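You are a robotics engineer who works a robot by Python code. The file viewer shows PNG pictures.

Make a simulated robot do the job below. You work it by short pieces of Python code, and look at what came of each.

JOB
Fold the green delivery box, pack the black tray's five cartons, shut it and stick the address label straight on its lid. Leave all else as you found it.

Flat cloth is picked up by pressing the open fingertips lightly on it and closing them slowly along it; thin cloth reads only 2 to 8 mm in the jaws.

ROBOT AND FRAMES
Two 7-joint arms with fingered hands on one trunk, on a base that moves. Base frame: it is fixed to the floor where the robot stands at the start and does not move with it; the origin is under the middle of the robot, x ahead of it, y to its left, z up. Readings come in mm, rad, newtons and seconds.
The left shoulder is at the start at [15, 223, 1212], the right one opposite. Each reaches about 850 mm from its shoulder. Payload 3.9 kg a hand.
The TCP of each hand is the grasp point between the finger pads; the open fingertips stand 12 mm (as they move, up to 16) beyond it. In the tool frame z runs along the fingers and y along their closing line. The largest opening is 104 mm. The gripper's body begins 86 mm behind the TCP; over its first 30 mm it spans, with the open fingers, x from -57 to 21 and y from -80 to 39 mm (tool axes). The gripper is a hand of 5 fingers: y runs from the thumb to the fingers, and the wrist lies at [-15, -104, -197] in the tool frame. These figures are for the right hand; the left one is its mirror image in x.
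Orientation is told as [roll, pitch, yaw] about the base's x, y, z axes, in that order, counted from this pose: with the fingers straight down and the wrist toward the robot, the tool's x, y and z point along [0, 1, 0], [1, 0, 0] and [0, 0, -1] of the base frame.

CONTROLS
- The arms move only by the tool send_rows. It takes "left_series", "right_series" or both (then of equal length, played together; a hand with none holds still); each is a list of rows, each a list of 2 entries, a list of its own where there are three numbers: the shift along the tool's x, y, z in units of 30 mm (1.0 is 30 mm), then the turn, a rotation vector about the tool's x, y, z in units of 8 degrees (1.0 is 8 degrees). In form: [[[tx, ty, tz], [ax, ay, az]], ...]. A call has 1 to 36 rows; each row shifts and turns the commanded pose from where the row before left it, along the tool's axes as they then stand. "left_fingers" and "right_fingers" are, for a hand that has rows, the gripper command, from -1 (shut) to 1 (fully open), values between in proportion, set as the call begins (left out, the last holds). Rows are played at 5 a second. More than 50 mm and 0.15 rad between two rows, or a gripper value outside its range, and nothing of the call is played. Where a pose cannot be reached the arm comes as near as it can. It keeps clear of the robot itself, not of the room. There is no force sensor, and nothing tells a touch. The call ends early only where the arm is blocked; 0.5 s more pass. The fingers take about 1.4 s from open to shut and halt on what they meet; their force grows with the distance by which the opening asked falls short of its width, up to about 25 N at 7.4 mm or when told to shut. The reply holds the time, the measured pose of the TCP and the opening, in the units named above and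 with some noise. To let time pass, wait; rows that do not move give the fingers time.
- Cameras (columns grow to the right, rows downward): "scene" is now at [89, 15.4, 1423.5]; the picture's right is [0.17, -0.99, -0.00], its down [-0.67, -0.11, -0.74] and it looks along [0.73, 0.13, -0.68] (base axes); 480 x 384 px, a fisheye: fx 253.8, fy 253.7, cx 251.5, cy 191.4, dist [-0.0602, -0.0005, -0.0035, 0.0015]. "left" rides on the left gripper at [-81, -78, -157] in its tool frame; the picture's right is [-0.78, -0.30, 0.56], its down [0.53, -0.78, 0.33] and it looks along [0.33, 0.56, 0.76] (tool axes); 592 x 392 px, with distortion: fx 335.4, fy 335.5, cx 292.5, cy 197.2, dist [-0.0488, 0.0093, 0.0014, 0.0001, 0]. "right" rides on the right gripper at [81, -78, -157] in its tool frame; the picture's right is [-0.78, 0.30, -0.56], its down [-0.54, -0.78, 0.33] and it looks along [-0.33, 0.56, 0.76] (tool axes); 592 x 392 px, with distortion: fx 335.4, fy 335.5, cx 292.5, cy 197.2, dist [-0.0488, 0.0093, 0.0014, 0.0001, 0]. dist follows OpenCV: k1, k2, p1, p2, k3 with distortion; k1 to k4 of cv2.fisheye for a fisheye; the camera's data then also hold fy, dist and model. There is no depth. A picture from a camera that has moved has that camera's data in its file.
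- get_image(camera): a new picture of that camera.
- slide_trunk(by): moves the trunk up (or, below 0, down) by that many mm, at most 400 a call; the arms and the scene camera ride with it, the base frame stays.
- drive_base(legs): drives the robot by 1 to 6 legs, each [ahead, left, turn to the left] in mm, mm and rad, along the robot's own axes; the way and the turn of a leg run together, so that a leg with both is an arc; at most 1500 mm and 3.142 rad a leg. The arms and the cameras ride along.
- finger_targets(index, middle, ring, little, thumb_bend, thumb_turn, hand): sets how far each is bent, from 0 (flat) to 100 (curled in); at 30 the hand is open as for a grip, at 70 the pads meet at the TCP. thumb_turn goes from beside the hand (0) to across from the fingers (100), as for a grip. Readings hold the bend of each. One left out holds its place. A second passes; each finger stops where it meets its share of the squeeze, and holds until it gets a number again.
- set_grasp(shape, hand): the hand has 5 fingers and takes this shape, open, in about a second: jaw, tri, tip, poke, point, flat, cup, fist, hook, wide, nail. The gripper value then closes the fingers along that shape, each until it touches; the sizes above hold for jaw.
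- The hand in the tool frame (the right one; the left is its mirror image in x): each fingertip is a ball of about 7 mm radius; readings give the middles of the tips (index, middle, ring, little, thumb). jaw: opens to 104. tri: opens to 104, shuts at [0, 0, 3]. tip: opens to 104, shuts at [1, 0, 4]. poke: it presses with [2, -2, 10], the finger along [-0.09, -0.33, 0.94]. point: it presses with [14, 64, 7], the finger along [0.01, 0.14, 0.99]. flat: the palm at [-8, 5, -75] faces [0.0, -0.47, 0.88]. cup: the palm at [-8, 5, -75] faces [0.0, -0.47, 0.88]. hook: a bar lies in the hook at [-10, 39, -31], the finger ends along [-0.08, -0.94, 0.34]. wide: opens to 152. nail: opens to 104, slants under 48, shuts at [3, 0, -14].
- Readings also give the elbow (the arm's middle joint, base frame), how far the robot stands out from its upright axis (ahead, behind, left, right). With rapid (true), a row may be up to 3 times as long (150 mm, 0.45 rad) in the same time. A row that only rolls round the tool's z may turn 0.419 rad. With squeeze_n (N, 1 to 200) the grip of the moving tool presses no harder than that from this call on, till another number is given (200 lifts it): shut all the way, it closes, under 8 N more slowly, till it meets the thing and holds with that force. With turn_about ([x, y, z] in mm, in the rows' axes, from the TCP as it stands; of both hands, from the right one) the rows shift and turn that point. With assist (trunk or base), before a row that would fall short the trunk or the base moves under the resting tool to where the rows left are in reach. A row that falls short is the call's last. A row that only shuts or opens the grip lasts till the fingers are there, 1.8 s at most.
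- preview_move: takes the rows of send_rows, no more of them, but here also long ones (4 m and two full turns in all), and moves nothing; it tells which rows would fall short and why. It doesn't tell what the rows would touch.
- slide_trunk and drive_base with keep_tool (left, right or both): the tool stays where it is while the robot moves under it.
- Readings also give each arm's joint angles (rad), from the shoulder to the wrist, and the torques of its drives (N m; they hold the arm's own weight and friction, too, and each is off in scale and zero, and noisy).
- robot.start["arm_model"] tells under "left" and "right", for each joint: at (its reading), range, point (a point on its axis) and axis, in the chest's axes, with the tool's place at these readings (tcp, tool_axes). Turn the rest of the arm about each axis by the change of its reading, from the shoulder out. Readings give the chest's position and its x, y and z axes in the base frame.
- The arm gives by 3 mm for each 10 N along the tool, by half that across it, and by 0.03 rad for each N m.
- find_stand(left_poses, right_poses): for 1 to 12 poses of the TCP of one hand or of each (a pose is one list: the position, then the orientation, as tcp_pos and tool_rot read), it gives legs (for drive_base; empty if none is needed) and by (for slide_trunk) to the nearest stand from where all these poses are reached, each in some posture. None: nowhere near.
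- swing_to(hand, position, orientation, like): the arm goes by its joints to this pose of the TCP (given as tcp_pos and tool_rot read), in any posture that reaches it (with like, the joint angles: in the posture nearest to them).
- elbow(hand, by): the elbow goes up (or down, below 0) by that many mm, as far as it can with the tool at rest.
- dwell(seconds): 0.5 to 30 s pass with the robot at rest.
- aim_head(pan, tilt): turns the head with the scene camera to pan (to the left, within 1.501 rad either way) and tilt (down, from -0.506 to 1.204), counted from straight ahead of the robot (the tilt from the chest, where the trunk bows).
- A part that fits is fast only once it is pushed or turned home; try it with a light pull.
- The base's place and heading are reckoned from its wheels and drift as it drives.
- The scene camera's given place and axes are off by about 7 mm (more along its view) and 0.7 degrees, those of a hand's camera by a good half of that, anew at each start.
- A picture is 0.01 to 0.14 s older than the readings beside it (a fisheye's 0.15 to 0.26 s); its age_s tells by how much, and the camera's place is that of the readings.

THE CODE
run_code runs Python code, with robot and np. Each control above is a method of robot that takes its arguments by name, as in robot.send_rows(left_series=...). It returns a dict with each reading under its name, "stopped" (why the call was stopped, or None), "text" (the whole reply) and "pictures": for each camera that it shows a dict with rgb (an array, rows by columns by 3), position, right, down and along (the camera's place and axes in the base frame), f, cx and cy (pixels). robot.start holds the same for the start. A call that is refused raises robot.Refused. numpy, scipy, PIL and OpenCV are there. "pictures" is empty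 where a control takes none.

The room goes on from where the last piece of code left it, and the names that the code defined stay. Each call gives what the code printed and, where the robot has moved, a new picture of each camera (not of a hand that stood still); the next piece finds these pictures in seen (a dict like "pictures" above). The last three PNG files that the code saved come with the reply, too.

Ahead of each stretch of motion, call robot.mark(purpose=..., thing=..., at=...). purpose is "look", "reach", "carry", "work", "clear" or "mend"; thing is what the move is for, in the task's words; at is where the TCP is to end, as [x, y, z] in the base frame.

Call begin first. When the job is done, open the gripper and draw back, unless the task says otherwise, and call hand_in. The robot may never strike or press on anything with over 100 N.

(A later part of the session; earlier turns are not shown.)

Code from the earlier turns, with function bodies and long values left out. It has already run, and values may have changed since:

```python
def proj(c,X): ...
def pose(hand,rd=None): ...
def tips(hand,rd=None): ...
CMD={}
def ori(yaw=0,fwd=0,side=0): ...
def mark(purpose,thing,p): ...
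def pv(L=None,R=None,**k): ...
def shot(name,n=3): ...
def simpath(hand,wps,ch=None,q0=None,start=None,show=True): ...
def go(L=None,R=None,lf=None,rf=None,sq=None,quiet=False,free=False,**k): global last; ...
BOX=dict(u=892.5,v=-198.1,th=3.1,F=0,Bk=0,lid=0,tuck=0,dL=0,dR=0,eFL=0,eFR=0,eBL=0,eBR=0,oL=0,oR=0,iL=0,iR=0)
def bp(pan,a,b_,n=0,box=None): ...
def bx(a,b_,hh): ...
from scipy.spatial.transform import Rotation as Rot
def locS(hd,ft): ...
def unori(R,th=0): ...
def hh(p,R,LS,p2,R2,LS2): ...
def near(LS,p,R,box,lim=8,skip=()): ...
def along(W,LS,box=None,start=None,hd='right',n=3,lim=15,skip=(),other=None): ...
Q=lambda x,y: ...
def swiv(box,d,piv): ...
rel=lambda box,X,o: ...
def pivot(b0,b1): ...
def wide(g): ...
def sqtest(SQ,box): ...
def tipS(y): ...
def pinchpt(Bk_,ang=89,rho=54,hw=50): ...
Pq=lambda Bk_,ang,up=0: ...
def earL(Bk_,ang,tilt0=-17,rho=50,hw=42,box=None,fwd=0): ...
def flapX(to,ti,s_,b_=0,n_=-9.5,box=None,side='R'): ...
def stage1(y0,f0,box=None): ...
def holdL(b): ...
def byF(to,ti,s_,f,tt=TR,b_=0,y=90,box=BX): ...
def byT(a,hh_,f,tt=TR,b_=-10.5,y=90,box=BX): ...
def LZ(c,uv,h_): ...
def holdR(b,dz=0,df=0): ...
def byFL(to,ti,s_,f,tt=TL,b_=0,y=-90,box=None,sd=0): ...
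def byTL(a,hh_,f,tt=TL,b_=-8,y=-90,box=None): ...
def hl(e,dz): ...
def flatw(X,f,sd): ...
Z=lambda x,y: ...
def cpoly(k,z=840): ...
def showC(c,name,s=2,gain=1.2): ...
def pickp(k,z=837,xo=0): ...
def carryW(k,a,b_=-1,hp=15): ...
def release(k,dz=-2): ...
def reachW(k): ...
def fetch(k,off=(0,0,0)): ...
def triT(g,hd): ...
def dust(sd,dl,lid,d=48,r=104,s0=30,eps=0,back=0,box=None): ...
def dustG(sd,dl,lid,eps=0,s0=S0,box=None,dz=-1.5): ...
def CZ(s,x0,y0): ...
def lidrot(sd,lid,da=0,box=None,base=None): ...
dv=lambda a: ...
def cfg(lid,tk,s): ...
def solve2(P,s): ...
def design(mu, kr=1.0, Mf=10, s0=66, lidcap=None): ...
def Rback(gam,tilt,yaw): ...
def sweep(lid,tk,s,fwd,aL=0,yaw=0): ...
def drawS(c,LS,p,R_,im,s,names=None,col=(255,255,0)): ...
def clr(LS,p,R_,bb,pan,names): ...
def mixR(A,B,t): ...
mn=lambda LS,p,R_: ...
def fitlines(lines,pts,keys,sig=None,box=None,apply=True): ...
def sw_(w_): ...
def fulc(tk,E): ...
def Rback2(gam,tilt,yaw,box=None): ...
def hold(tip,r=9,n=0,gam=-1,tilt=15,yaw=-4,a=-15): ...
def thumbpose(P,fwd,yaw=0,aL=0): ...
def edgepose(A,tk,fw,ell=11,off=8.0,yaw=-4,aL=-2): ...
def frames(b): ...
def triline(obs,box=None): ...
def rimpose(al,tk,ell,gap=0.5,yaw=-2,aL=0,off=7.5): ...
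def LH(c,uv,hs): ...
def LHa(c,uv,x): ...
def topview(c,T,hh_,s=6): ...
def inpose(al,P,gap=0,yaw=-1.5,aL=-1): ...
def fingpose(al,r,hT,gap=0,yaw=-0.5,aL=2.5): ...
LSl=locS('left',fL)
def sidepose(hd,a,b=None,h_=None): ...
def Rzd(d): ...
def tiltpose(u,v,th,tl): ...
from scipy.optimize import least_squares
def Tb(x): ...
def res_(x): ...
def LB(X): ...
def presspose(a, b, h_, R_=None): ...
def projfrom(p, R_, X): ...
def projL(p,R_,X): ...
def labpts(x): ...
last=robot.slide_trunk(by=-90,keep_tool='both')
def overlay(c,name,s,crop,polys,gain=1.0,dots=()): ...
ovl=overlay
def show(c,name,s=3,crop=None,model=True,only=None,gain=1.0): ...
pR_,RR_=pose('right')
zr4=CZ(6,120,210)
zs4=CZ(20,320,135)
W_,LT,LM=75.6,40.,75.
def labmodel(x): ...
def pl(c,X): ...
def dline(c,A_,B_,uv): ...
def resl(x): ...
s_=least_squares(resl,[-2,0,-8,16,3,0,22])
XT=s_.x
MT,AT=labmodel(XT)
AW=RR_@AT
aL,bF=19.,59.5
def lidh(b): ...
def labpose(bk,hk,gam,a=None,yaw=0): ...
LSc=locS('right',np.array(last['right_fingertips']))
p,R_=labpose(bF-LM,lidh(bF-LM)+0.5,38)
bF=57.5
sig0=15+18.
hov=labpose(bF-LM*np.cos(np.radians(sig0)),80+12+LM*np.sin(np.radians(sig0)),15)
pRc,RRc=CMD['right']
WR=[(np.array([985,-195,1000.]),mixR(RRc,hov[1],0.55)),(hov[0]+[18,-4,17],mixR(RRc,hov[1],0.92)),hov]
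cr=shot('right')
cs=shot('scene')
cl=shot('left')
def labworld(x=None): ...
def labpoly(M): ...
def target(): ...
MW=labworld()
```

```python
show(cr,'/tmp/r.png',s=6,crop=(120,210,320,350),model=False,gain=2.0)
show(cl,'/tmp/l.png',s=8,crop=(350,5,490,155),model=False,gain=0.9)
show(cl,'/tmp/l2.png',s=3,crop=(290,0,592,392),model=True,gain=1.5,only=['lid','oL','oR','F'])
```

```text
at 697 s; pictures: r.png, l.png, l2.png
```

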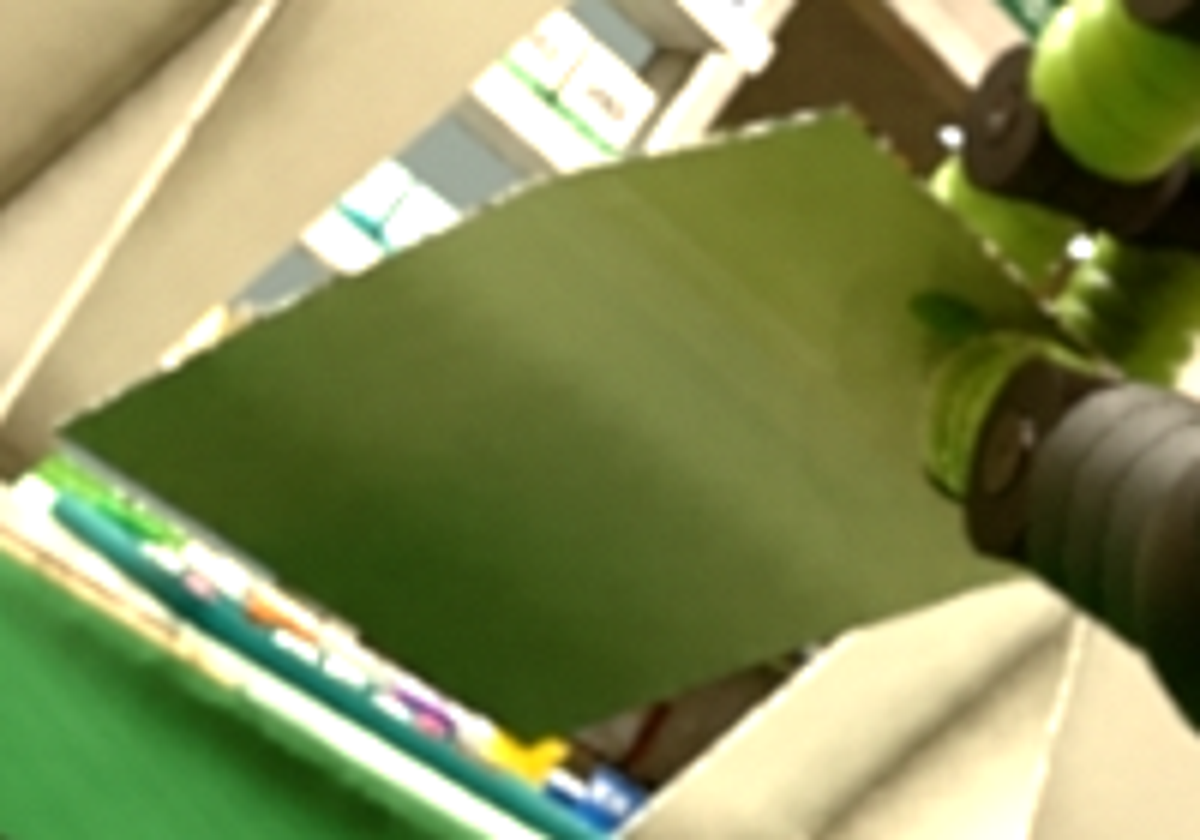

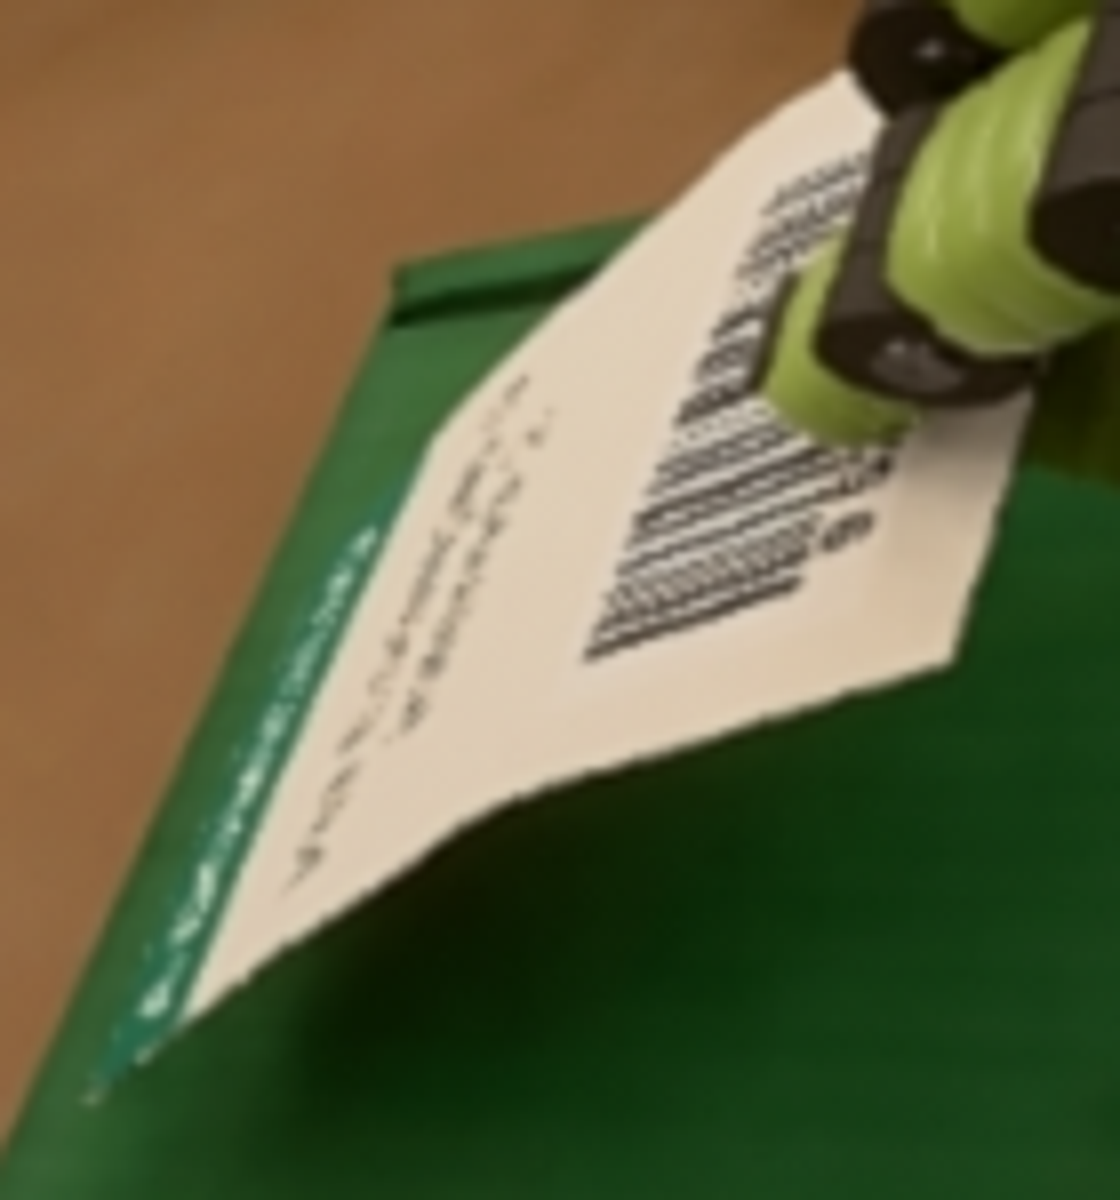

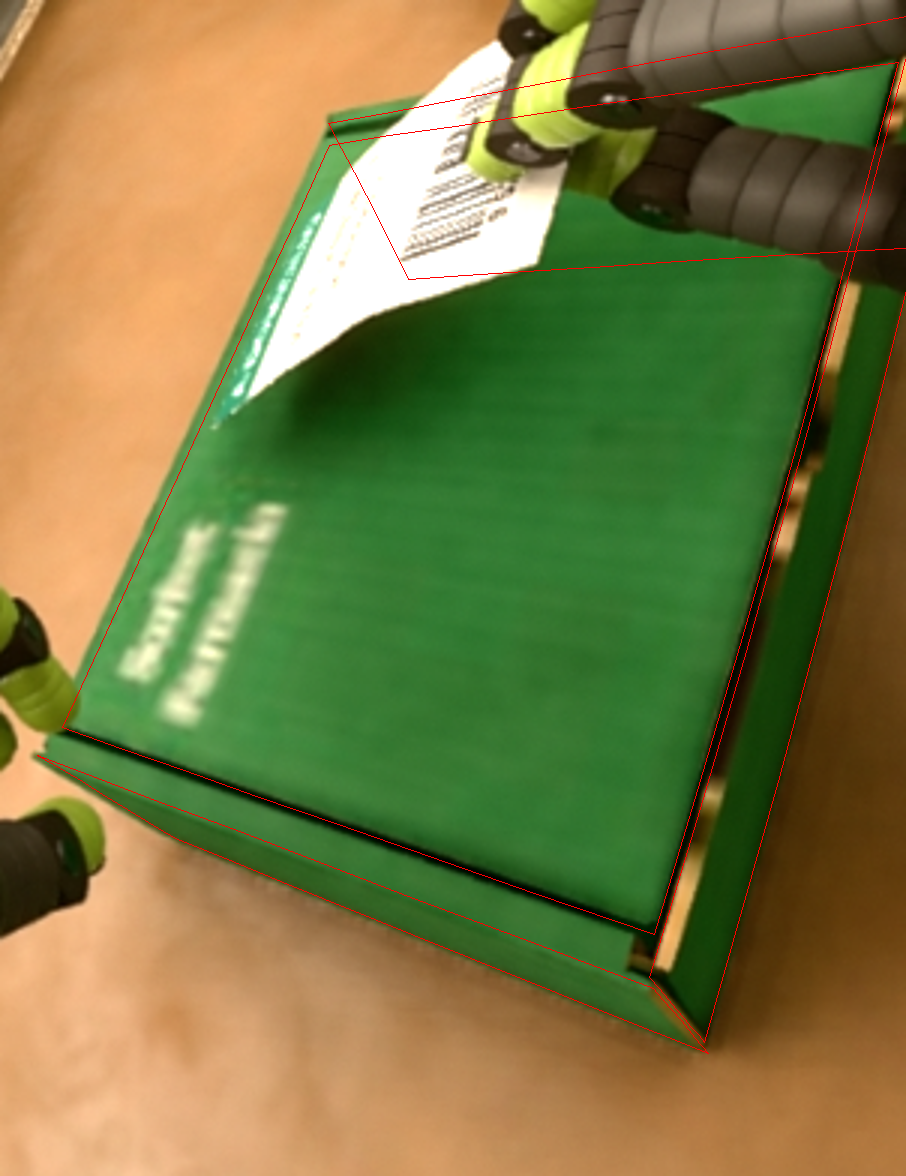

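```python
zl=CZ(8,350,5); zl2=CZ(3,290,0); zs5=CZ(8,205,145)
pR_,RR_=pose('right')
def resl2(y):
    global LT,LM
    x=y[:7]; LT=y[10]; LM=y[11]-y[10]
    M,A=labmodel(x); M={k:pR_+RR_@v for k,v in M.items()}
    for s in 'lr': M['h'+s]=M['f'+s]+(M['k'+s]-M['f'+s])*y[12]/LM
    Ml={k:v+y[7:10] for k,v in M.items()}
    r=[pl(cr,M['nl'])-zr4(843,106),pl(cr,M['fl'])-zr4(52,432),pl(cr,M['fr'])-zr4(533,745),
       [dline(cr,M['nl'],M['nr'],zr4(1040,297)),dline(cr,M['nl'],M['kl'],zr4(680,146)),dline(cr,M['kl'],M['fl'],zr4(420,238)),dline(cr,M['kr'],M['fr'],zr4(850,632))],
       pl(cl,Ml['nl'])-zl(952,661),0.6*(pl(cl,Ml['fl'])-zl(84,1103)),pl(cl,Ml['hl'])-zl(180,1027),pl(cl,Ml['hr'])-zl(436,432),
       [dline(cl,Ml['nl'],Ml['nr'],zl(1028,420)),dline(cl,Ml['nl'],Ml['kl'],zl(600,768)),dline(cl,Ml['kl'],Ml['fl'],zl(430,853)),dline(cl,Ml['kr'],Ml['fr'],zl(660,210)),dline(cl,Ml['nr'],Ml['kr'],zl(835,72))],
       y[7:10]/2.0,[(y[10]-40)/3,(y[11]-115)/1.5,(y[12]-23)/1.5],
       [0.7*(A[:,1]@(np.array([0,0,3.3])-x[:3]))]]
    return np.concatenate(r)
s_=least_squares(resl2,np.r_[XT,0,0,0,40,115,23]); Y=s_.x; resl2(Y); print(np.round(Y,1)); print(np.round(s_.fun,1))
XT=Y[:7]; MT,AT=labmodel(XT); AW=RR_@AT
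print('label yaw',np.degrees(np.arctan2(-AW[1,0],-AW[0,0])),'roll',np.degrees(np.arcsin(AW[2,0])),'slope',np.degrees(np.arcsin(-AW[2,2])))
# box in the same left picture
lines=[(cl,'lid',(-107,155,1.5),(-107,303,1.5),[]) ] and []
def boxres(x):
    R_=Rzd(x[2]); P=lambda a,b,h_:np.array([x[0],x[1],822])+R_@np.array([a,b,h_])
    r=[[dline(cl,P(-107,x[3],80),P(107,x[3],80),zl2(*uv)) for uv in ((78,676),(150,512),(240,322),(320,150))],
       [dline(cl,P(-107,x[4],76.5),P(107,x[4],76.5),zl2(*uv)) for uv in ((660,905),(735,625),(828,300),(878,115))],
       [dline(cl,P(-107.5,75,80),P(-107.5,-74,76.5),zl2(*uv)) for uv in ((110,738),(360,828),(640,925))],
       [dline(cl,P(107.5,75,80),P(107.5,-74,76.5),zl2(*uv)) for uv in ((335,138),(800,78))],[(x[3]+x[4])/0.1]]
    return np.concatenate(r)
sb=least_squares(boxres,[883,-133,-2,75,-75]); print(np.round(sb.x,2),np.round(sb.fun,1))
print({k:np.round(LB(pR_+RR_@v),1) for k,v in MT.items()})
```

```text
[ -1.6   0.8  -3.4  16.5   4.2   3.3  17.    1.3  -0.4   1.8  39.2 114.5  23. ]
[ 0.3 -0.  -0.   0.2 -0.2 -0.2  0.  -0.2  0.5 -0.5 -0.4  0.1 -0.2 -0.3  0.3 -0.1 -0.1  0.2 -0.4  0.3 -0.6  0.2  0.1  0.7 -0.2  0.9 -0.3 -0.3 -0.  -0.2]
label yaw -0.6422989410424456 roll 0.409939660854044 slope 16.996632803356192
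[ 883.6 -132.1   -2.    74.7  -74.7] [ 0.4 -0.8  0.   0.4  1.4 -1.2 -0.3 -0.1 -1.5 -0.6 -0.5  0.   3.9 -0. ]
{'nl': array([-13.9, -42.5, 145.7]), 'nr': array([ 61.6, -40.7, 145.1]), 'kl': array([-14.9,  -5. , 134.2]), 'kr': array([ 60.7,  -3.2, 133.7]), 'fl': array([-16.7,  57.4,  92.2]), 'fr': array([58.9, 59.2, 91.6]), 'n': array([ 23.8, -41.6, 145.4]), 'k': array([ 22.9,  -4.1, 133.9]), 'f': array([21.1, 58.3, 91.9])}
at 697 s; pictures: none, as the robot has not moved
```

```python
BOX.update(u=883.3,v=-132.6,th=-2.0)
eR=pose('right')[0]-CMD['right'][0]
def rollpose(sig,gam):
    p,R_=labpose(bF-LM*np.cos(np.radians(sig)),80+LM*np.sin(np.radians(sig)),gam); return (p-eR,R_)
WR=[rollpose(34,17),rollpose(25,20),rollpose(15,24),rollpose(6,28),rollpose(-0.8,31)]
print(near(LSc,WR[-1][0]+eR,WR[-1][1],BOX,lim=14)); print(pv(R=WR,v=8,w=3))
mark('carry','address label',WR[-1][0])
go(R=WR,v=8,w=3)
cr=shot('right'); cs=shot('scene'); cl=shot('left')
ovl(cl,'/tmp/l.png',4,(300,0,592,300),target(),gain=1.1)
ovl(cr,'/tmp/r.png',2,(0,0,592,392),target(),gain=1.4)
ovl(cs,'/tmp/s.png',8,(205,145,345,260),target(),gain=1.1)
MW=labworld(); print({k:np.round(LB(MW[k]),1) for k in ('kl','kr','n')}, np.round([LB(t) for t in tips('right')],1))
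```

```text
{'F': (4.3, 'Td'), 'lid': (5.6, 'Td'), 'tuck': (5.7, 'Td')}
8 rows: ['every row is in reach']
every row is in reach
right fingertips at the last pose, as now bent (base frame): [[903.0, 89.0, 919.0], [921.0, 89.0, 921.0], [935.0, 24.0, 945.0], [946.0, 18.0, 947.0], [914.0, 83.0, 910.0]]
right at [ 898.7 -179.9  916.4] err [-0.1 -1.3 -0.8] rot err [-0.1  0.1  0.1] w 0.1 elbow [1069.3 -591.5 1007.3] tq [13.88, 2.76, 7.1, 4.67, -1.14, 0.13, 0.0]
{'kl': array([-20.2, -16.1,  76.6]), 'kr': array([ 55.4, -16. ,  76.5]), 'n': array([ 17.7, -49.6,  96.8])} [[   8.9  -39.4   97.5]
 [  26.6  -43.5   99.7]
 [  22.9 -110.3  122.6]
 [  33.1 -119.2  125. ]
 [  17.7  -47.7   87.9]]
at 699 s; pictures: scene, right, l.png, r.png, s.png
```

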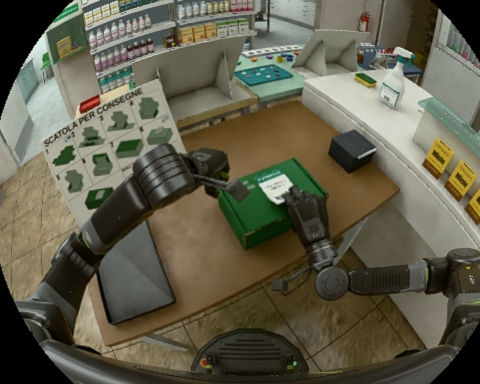

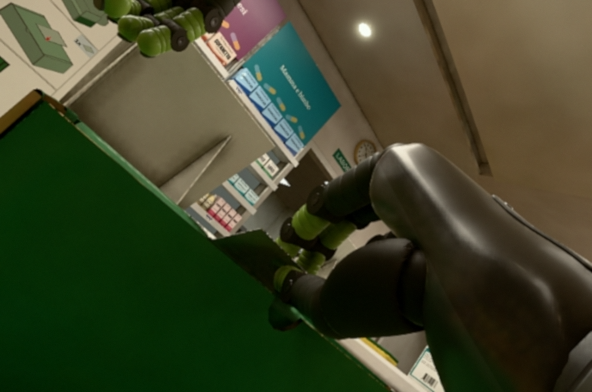

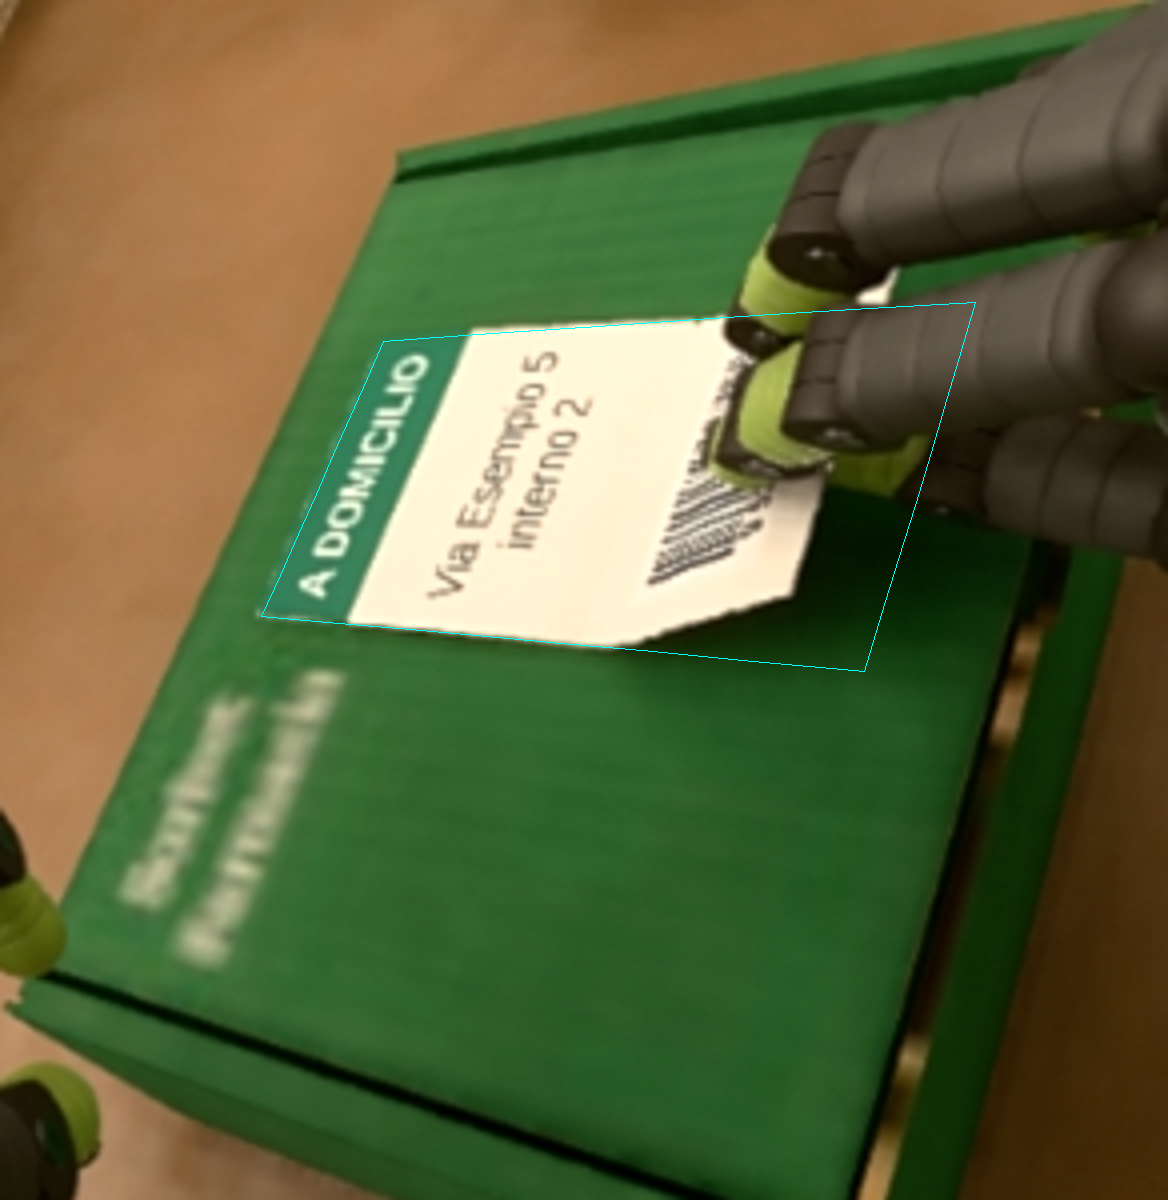

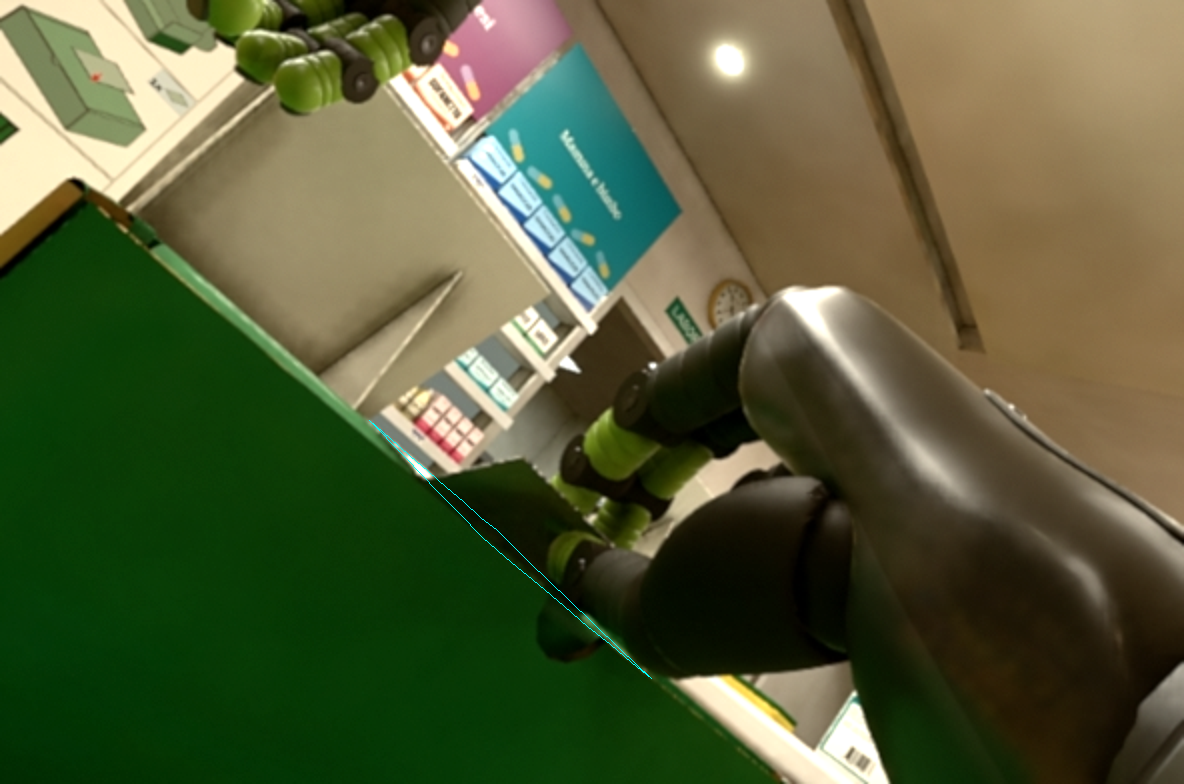

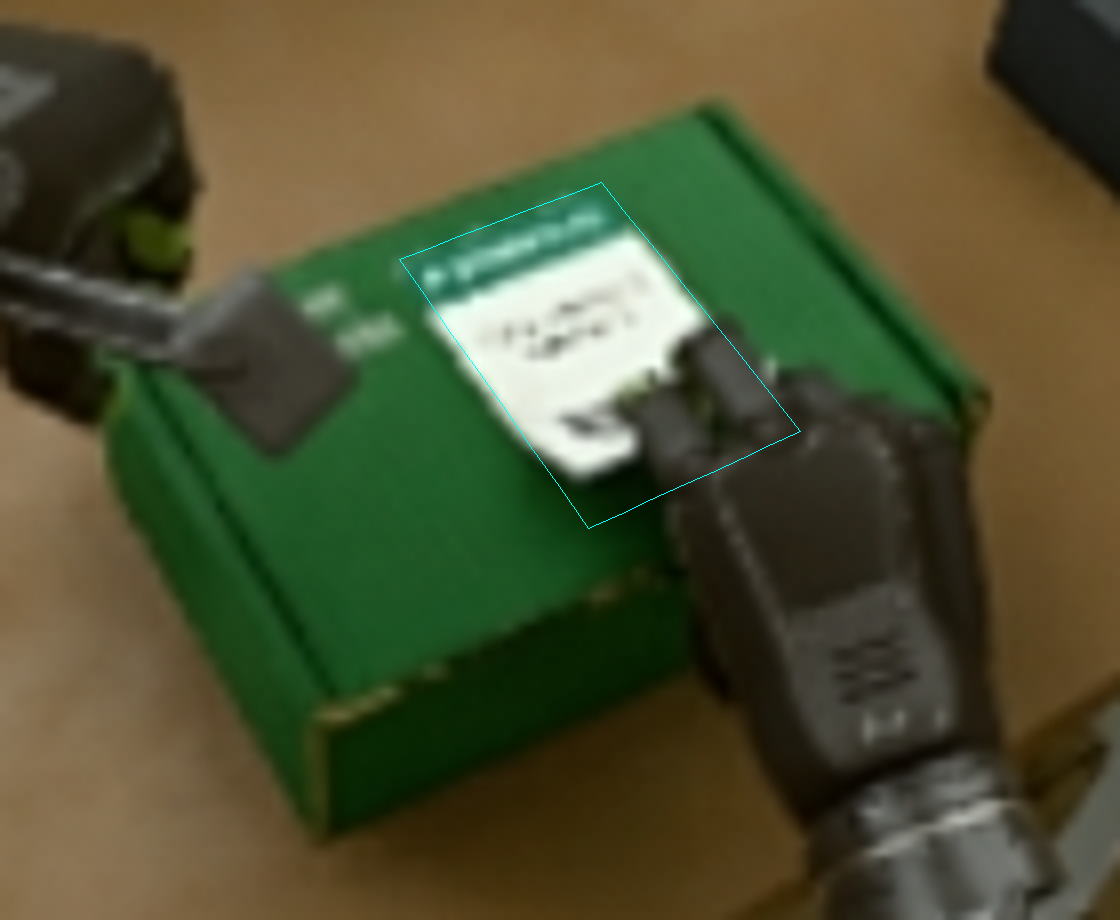

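```python
Rp2=ori(-62,5,0)
fL=np.array(last['left_fingertips']); LSl=locS('left',fL)
pLc,RLc=CMD['left']
WL=[(bx(-45,24,128),mixR(RLc,Rp2,0.7)),presspose(12,24,104,Rp2),presspose(19,24,90,Rp2)]
for p,R_ in WL: print(hh(*pose('right'),LSc,p,R_,LSl))
print(pv(L=WL,v=20,w=6)); simpath('left',WL)
mark('reach','address label',WL[-1][0])
go(L=WL,v=20,w=6)
print(np.round([LB(t) for t in tips('left')],1))
tqA=np.array(last['left_joint torques'])
```

```text
(69, 'Itip', 'Itip')
(43, 'Itip', 'Td')
(38, 'Itip', 'Td')
9 rows: ['every row is in reach']
every row is in reach
left fingertips at the last pose, as now bent (base frame): [[911.0, 157.0, 913.0], [899.0, 169.0, 912.0], [888.0, 181.0, 916.0], [878.0, 192.0, 928.0], [887.0, 142.0, 911.0]]
left [ 839.2 -107.   950. ] err 0/0 worst 0 elbow [ 459. -142.  991.] wrist [ 726. -164. 1134.] q [0.93, 0.31, -0.9, 1.89, 0.53, -1.49, 0.61]
left [ 896.1 -109.   930.2] err 0/0 worst 0 elbow [ 503. -150.  998.] wrist [ 782. -153. 1118.] q [0.98, 0.18, -0.95, 1.65, 0.55, -1.38, 0.51]
left [ 903.1 -109.3  916.2] err 0/0 worst 0 elbow [ 506. -154.  994.] wrist [ 789. -153. 1104.] q [0.96, 0.16, -0.97, 1.62, 0.53, -1.34, 0.5]
left at [ 902.8 -107.4  915.7] err [-0.4  1.9 -0.5] rot err [-0.3 -0.1 -0.1] w 12.5 elbow [ 504.4 -155.4  989.5] tq [15.54, -0.1, 4.94, 3.19, -0.48, 0.77, 0.02]
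[[ 33.2  27.6  91.1]
 [ 24.2  42.3  90.3]
 [ 16.9  56.1  94.3]
 [ 10.8  69.7 107. ]
 [  6.4  19.4  89.5]]
at 701 s; pictures: scene, left
```

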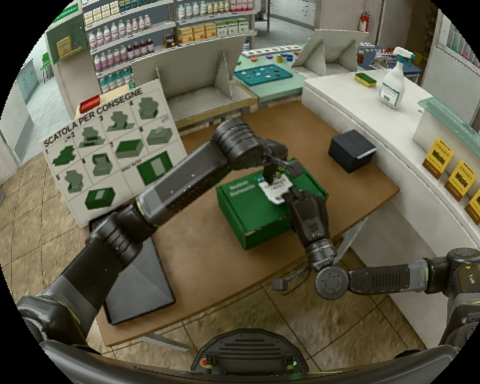

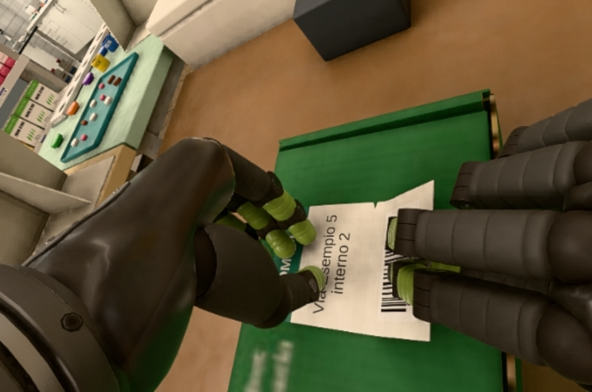

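```python
eL0=pose('left')[0]-CMD['left'][0]
mark('work','address label',CMD['left'][0]+[0,0,-6.5])
go(L=[(CMD['left'][0]+[0,0,-6.5],Rp2)],v=4)
print(np.round([LB(t) for t in tips('left')],1)); print(np.round(np.array(last['left_joint torques'])-tqA,2), np.round(pose('left')[0]-CMD['left'][0]-eL0,1))
cl=shot('left'); cr=shot('right')
ovl(cl,'/tmp/l.png',4,(240,90,540,392),target(),gain=1.0)
show(cr,'/tmp/r.png',s=4,crop=(100,120,380,350),model=False,gain=2.0)
```

```text
left at [ 902.2 -107.5  913.4] err [-0.9  1.8  3.7] rot err [-0.3 -0.4 -0.3] w 13.0 elbow [ 504.5 -156.4  988.3] tq [12.57, -0.16, 2.51, 1.05, -0.1, 0.19, 0.0]
[[ 32.7  27.5  88.9]
 [ 23.8  42.3  88.1]
 [ 16.4  56.   92. ]
 [ 10.3  69.6 104.7]
 [  5.9  19.3  87.1]]
[-3.  -0.1 -2.4 -2.1  0.4 -0.6 -0. ] [-0.5 -0.   4.2]
at 702 s; pictures: scene, l.png, r.png
```

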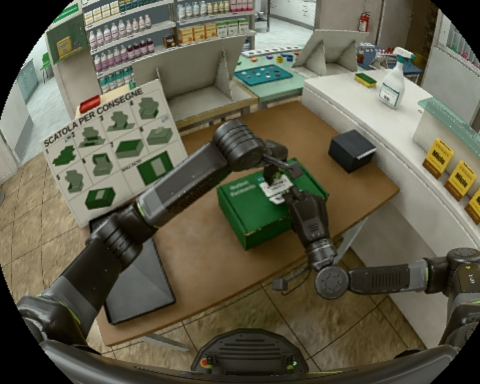

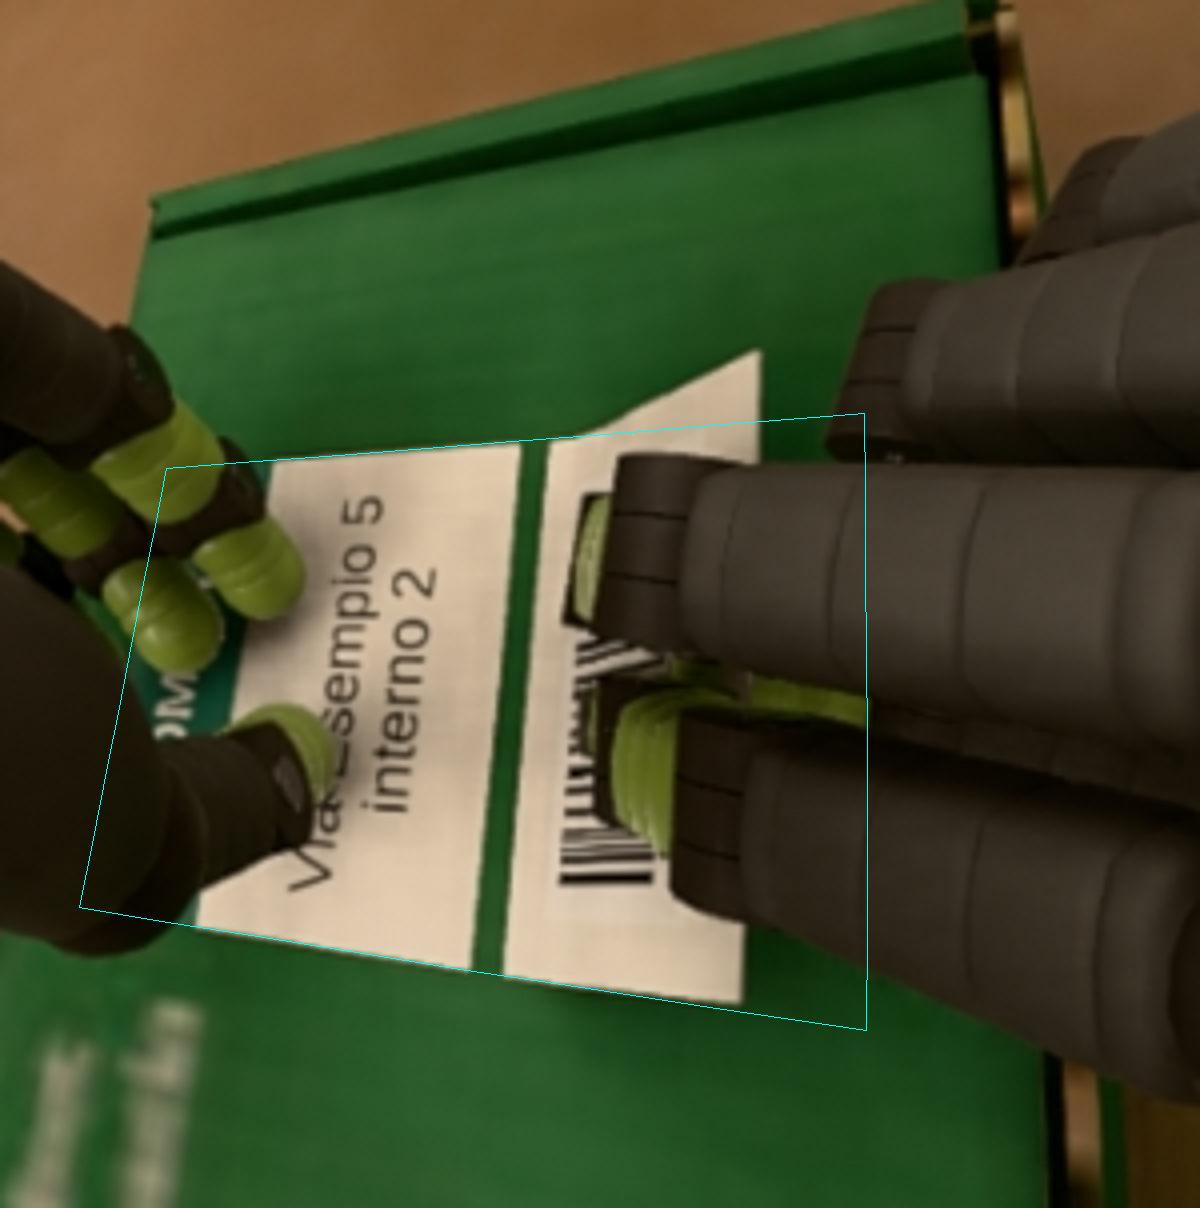

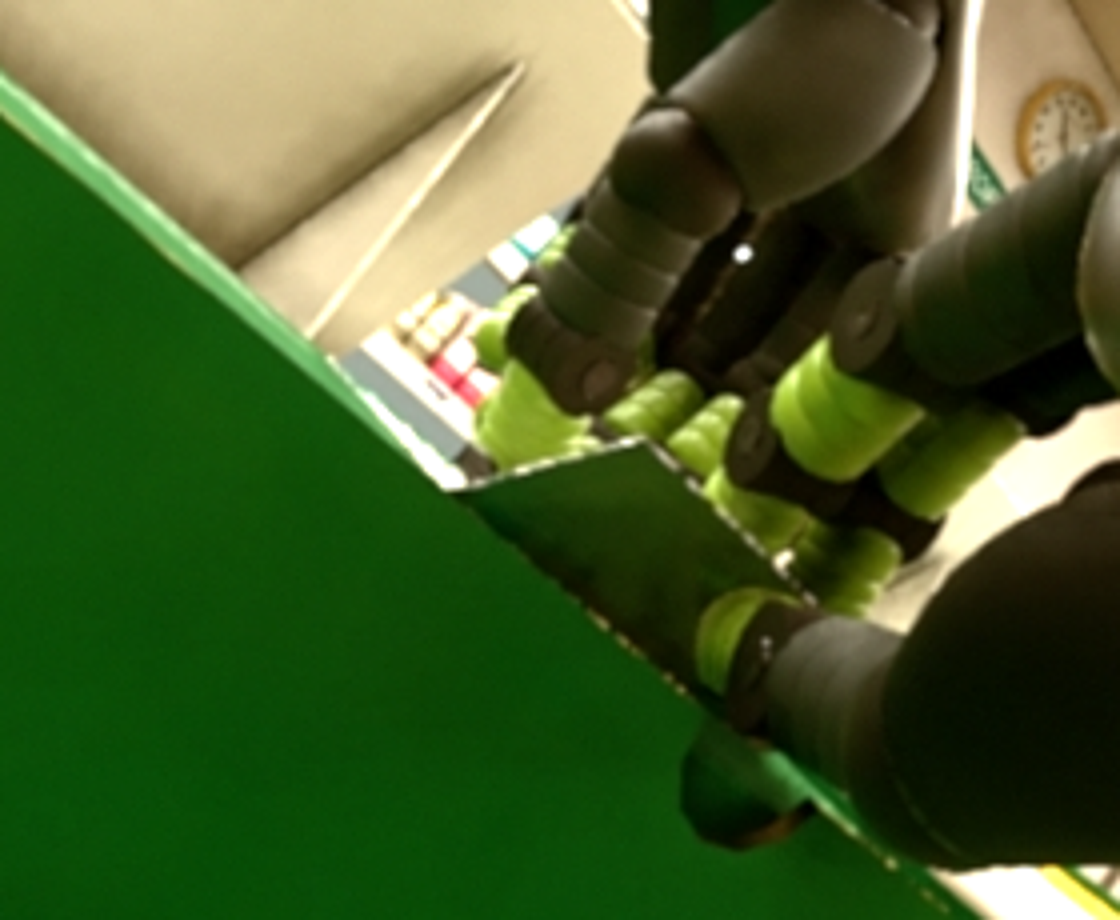

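```python
print(last['right_bend'])
pRc,RRc=CMD['right']; eb=Rzd(BOX['th'])[:,1]
Rr2=ori(-8,45,10)
WR=[(pRc-eb*18+[0,0,4],RRc),(pRc-eb*45+[15,0,20],RRc),(np.array([1000,-255,975.]),mixR(RRc,Rr2,0.6)),(np.array([1070,-265,990.]),Rr2)]
along(WR,locS('right',triT(-0.6,'right')),hd='right',lim=8); print(pv(R=WR,v=20,w=6))
mark('clear','address label',WR[-1][0])
last=robot.finger_targets(index=60,middle=60,hand='right')
print(last['right_bend'],np.round([LB(t) for t in tips('right')],1))
go(R=WR,v=20,w=6)
cl=shot('left'); cr=shot('right'); cs=shot('scene')
ovl(cl,'/tmp/l.png',4,(240,90,540,392),target(),gain=1.0)
show(cr,'/tmp/r.png',s=2,model=False,gain=1.3)
```

```text
[71.0, 71.0, 100.0, 100.0, 70.0, 100.0]
* [ 17. -45.  95.] {'F': (-5.5, 'Td'), 'lid': (-5.7, 'Ttip'), 'tuck': (-4.5, 'Td')} 
  [ 17. -51.  97.] {'F': (-4.4, 'Td'), 'lid': (-4.2, 'Ttip'), 'tuck': (-3.0, 'Td')} 
  [ 17. -57.  98.] {'F': (-2.8, 'Td'), 'lid': (-2.7, 'Ttip'), 'tuck': (-2.0, 'Td')} 
* [ 17. -63.  99.] {'F': (-1.0, 'Td'), 'lid': (-1.2, 'Ttip'), 'tuck': (0.5, 'Ttip')} 
  [ 22. -72. 105.] {'F': (3.5, 'Ttip'), 'lid': (4.9, 'Ttip'), 'tuck': (4.9, 'Ttip')} 
  [ 27. -81. 110.] {} 
* [ 32. -90. 115.] {} 
  [ 62. -99. 128.] {} 
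  [  91. -109.  140.] {} 
* [ 121. -118.  153.] {} 
  [ 144. -121.  158.] {} 
  [ 168. -123.  163.] {} 
* [ 191. -126.  168.] {} 
13 rows: ['every row is in reach']
every row is in reach
right fingertips at the last pose, as now bent (base frame): [[1093.0, 53.0, 991.0], [1109.0, 57.0, 988.0], [1144.0, 10.0, 1028.0], [1157.0, 8.0, 1029.0], [1102.0, 47.0, 982.0]]
[67.0, 66.0, 100.0, 100.0, 71.0, 100.0] [[   8.1  -35.7  103.9]
 [  24.6  -40.2  108. ]
 [  22.5 -110.6  123.1]
 [  32.3 -118.3  125.9]
 [  19.2  -47.7   87.7]]
right at [1071.2 -265.1  988.4] err [ 1.2 -0.1 -1.6] rot err [-0.   0.4 -0.1] w 12.7 elbow [1093.5 -760.1 1165.4] tq [9.38, 5.42, 9.19, 2.05, -0.19, 0.69, 0.06]
at 707 s; pictures: scene, right, left, l.png, r.png
```

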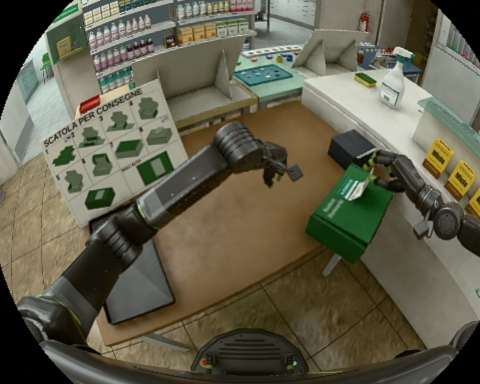

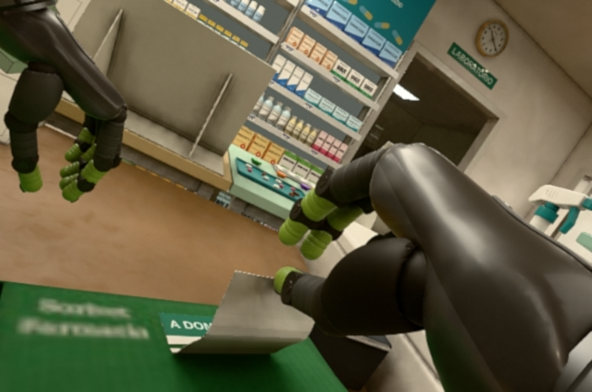

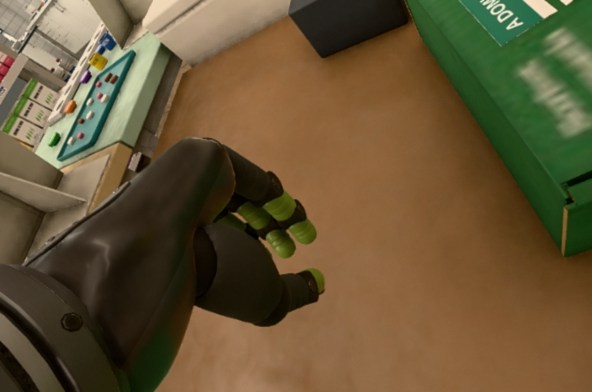

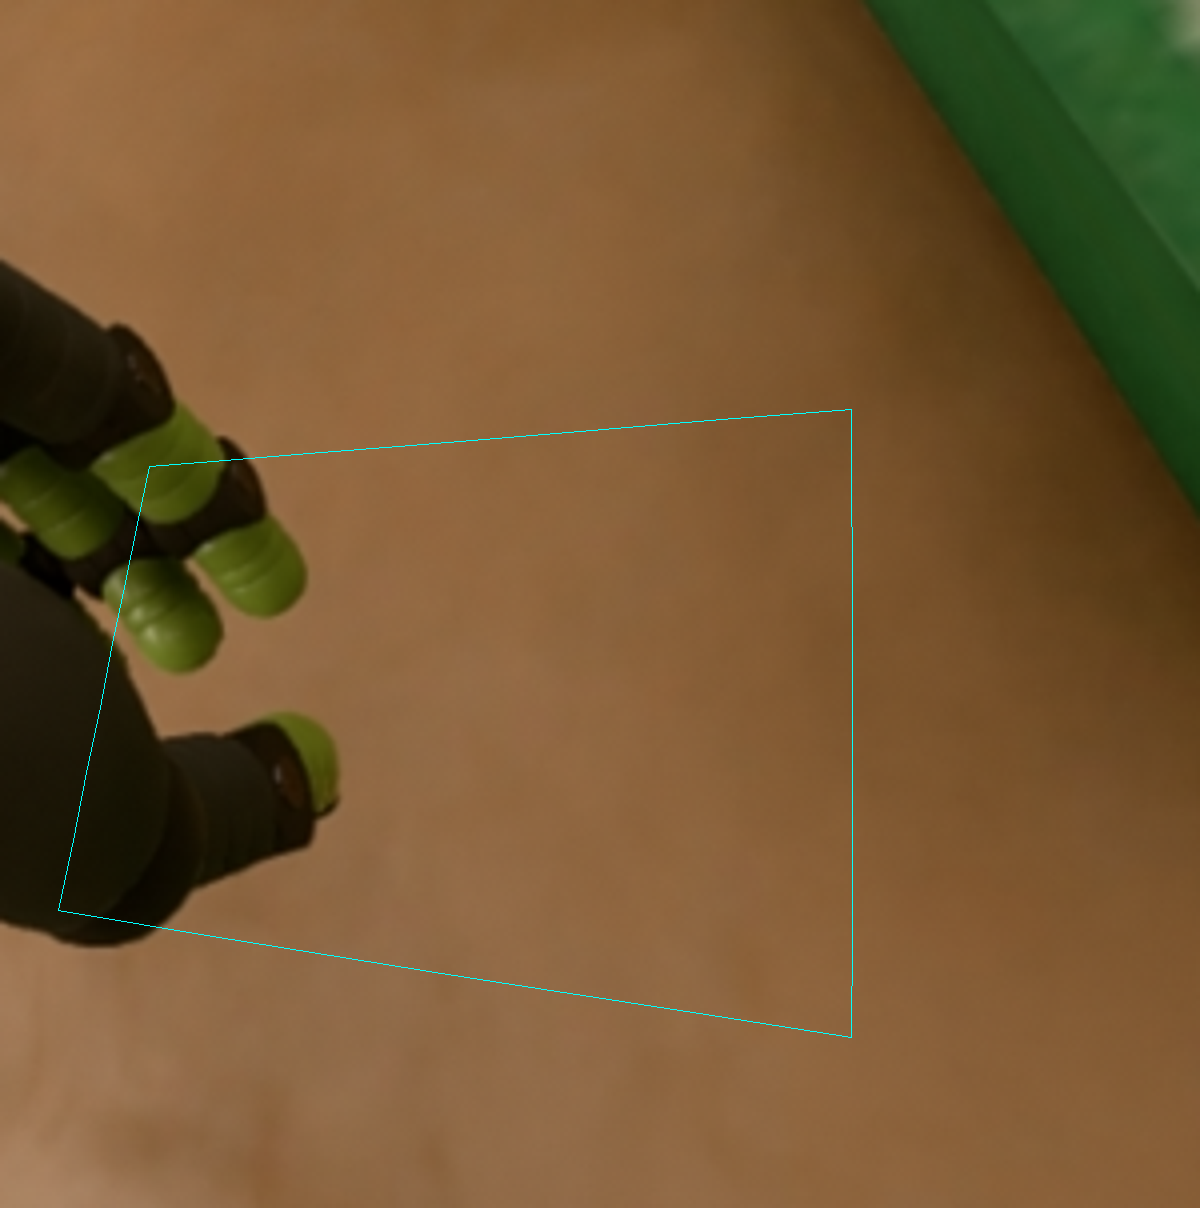

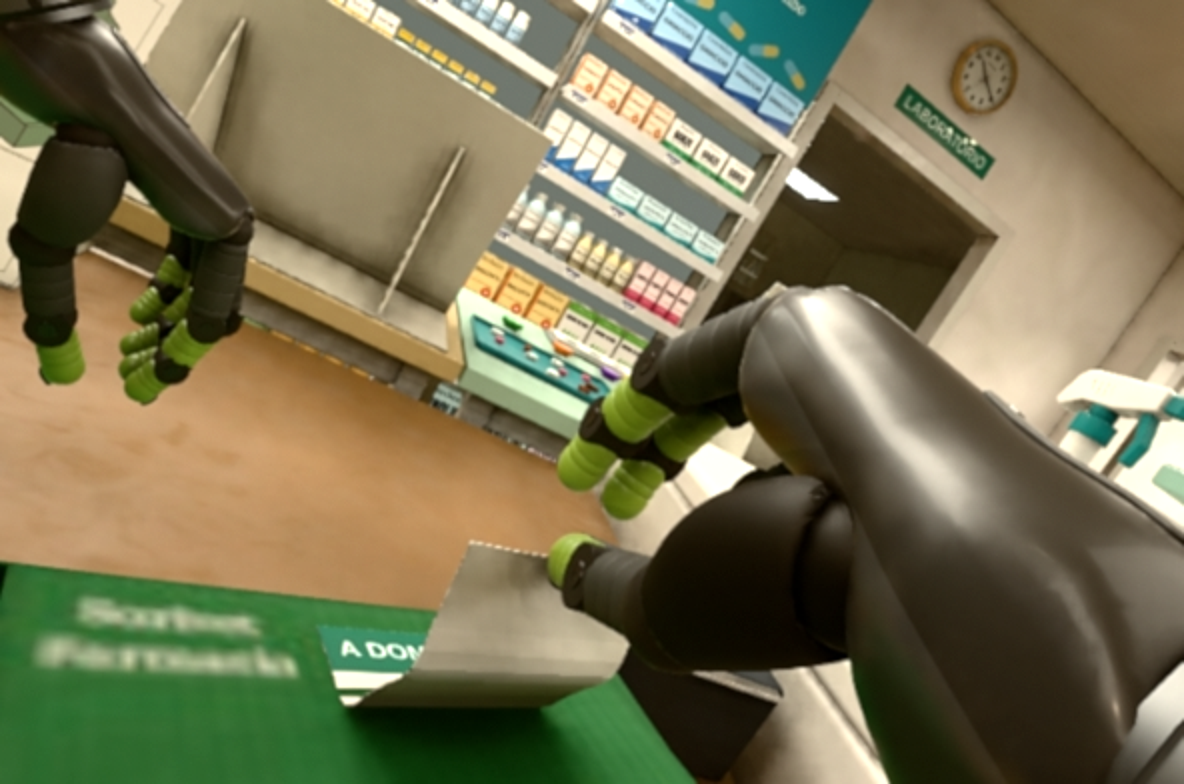

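```python
show(cs,'/tmp/s.png',s=8,crop=(290,140,430,285),model=False,gain=1.4)
show(cl,'/tmp/l.png',s=4,crop=(380,0,592,280),model=False,gain=1.6)
show(cr,'/tmp/r.png',s=3,crop=(0,240,400,392),model=False,gain=1.4)
print(np.round(tips('right'),1), np.round(tips('left'),1))
```

```text
[[1065.9 -248.4  999.9]
 [1083.4 -248.   998.4]
 [1100.4 -314.7 1027.8]
 [1112.1 -319.6 1028.8]
 [1071.  -267.1  982.6]] [[ 916.6 -108.2  905.7]
 [ 908.1  -93.1  905. ]
 [ 901.2  -79.1  909. ]
 [ 895.6  -65.4  921.7]
 [ 888.3 -114.2  903. ]]
at 707 s; pictures: s.png, l.png, r.png
```

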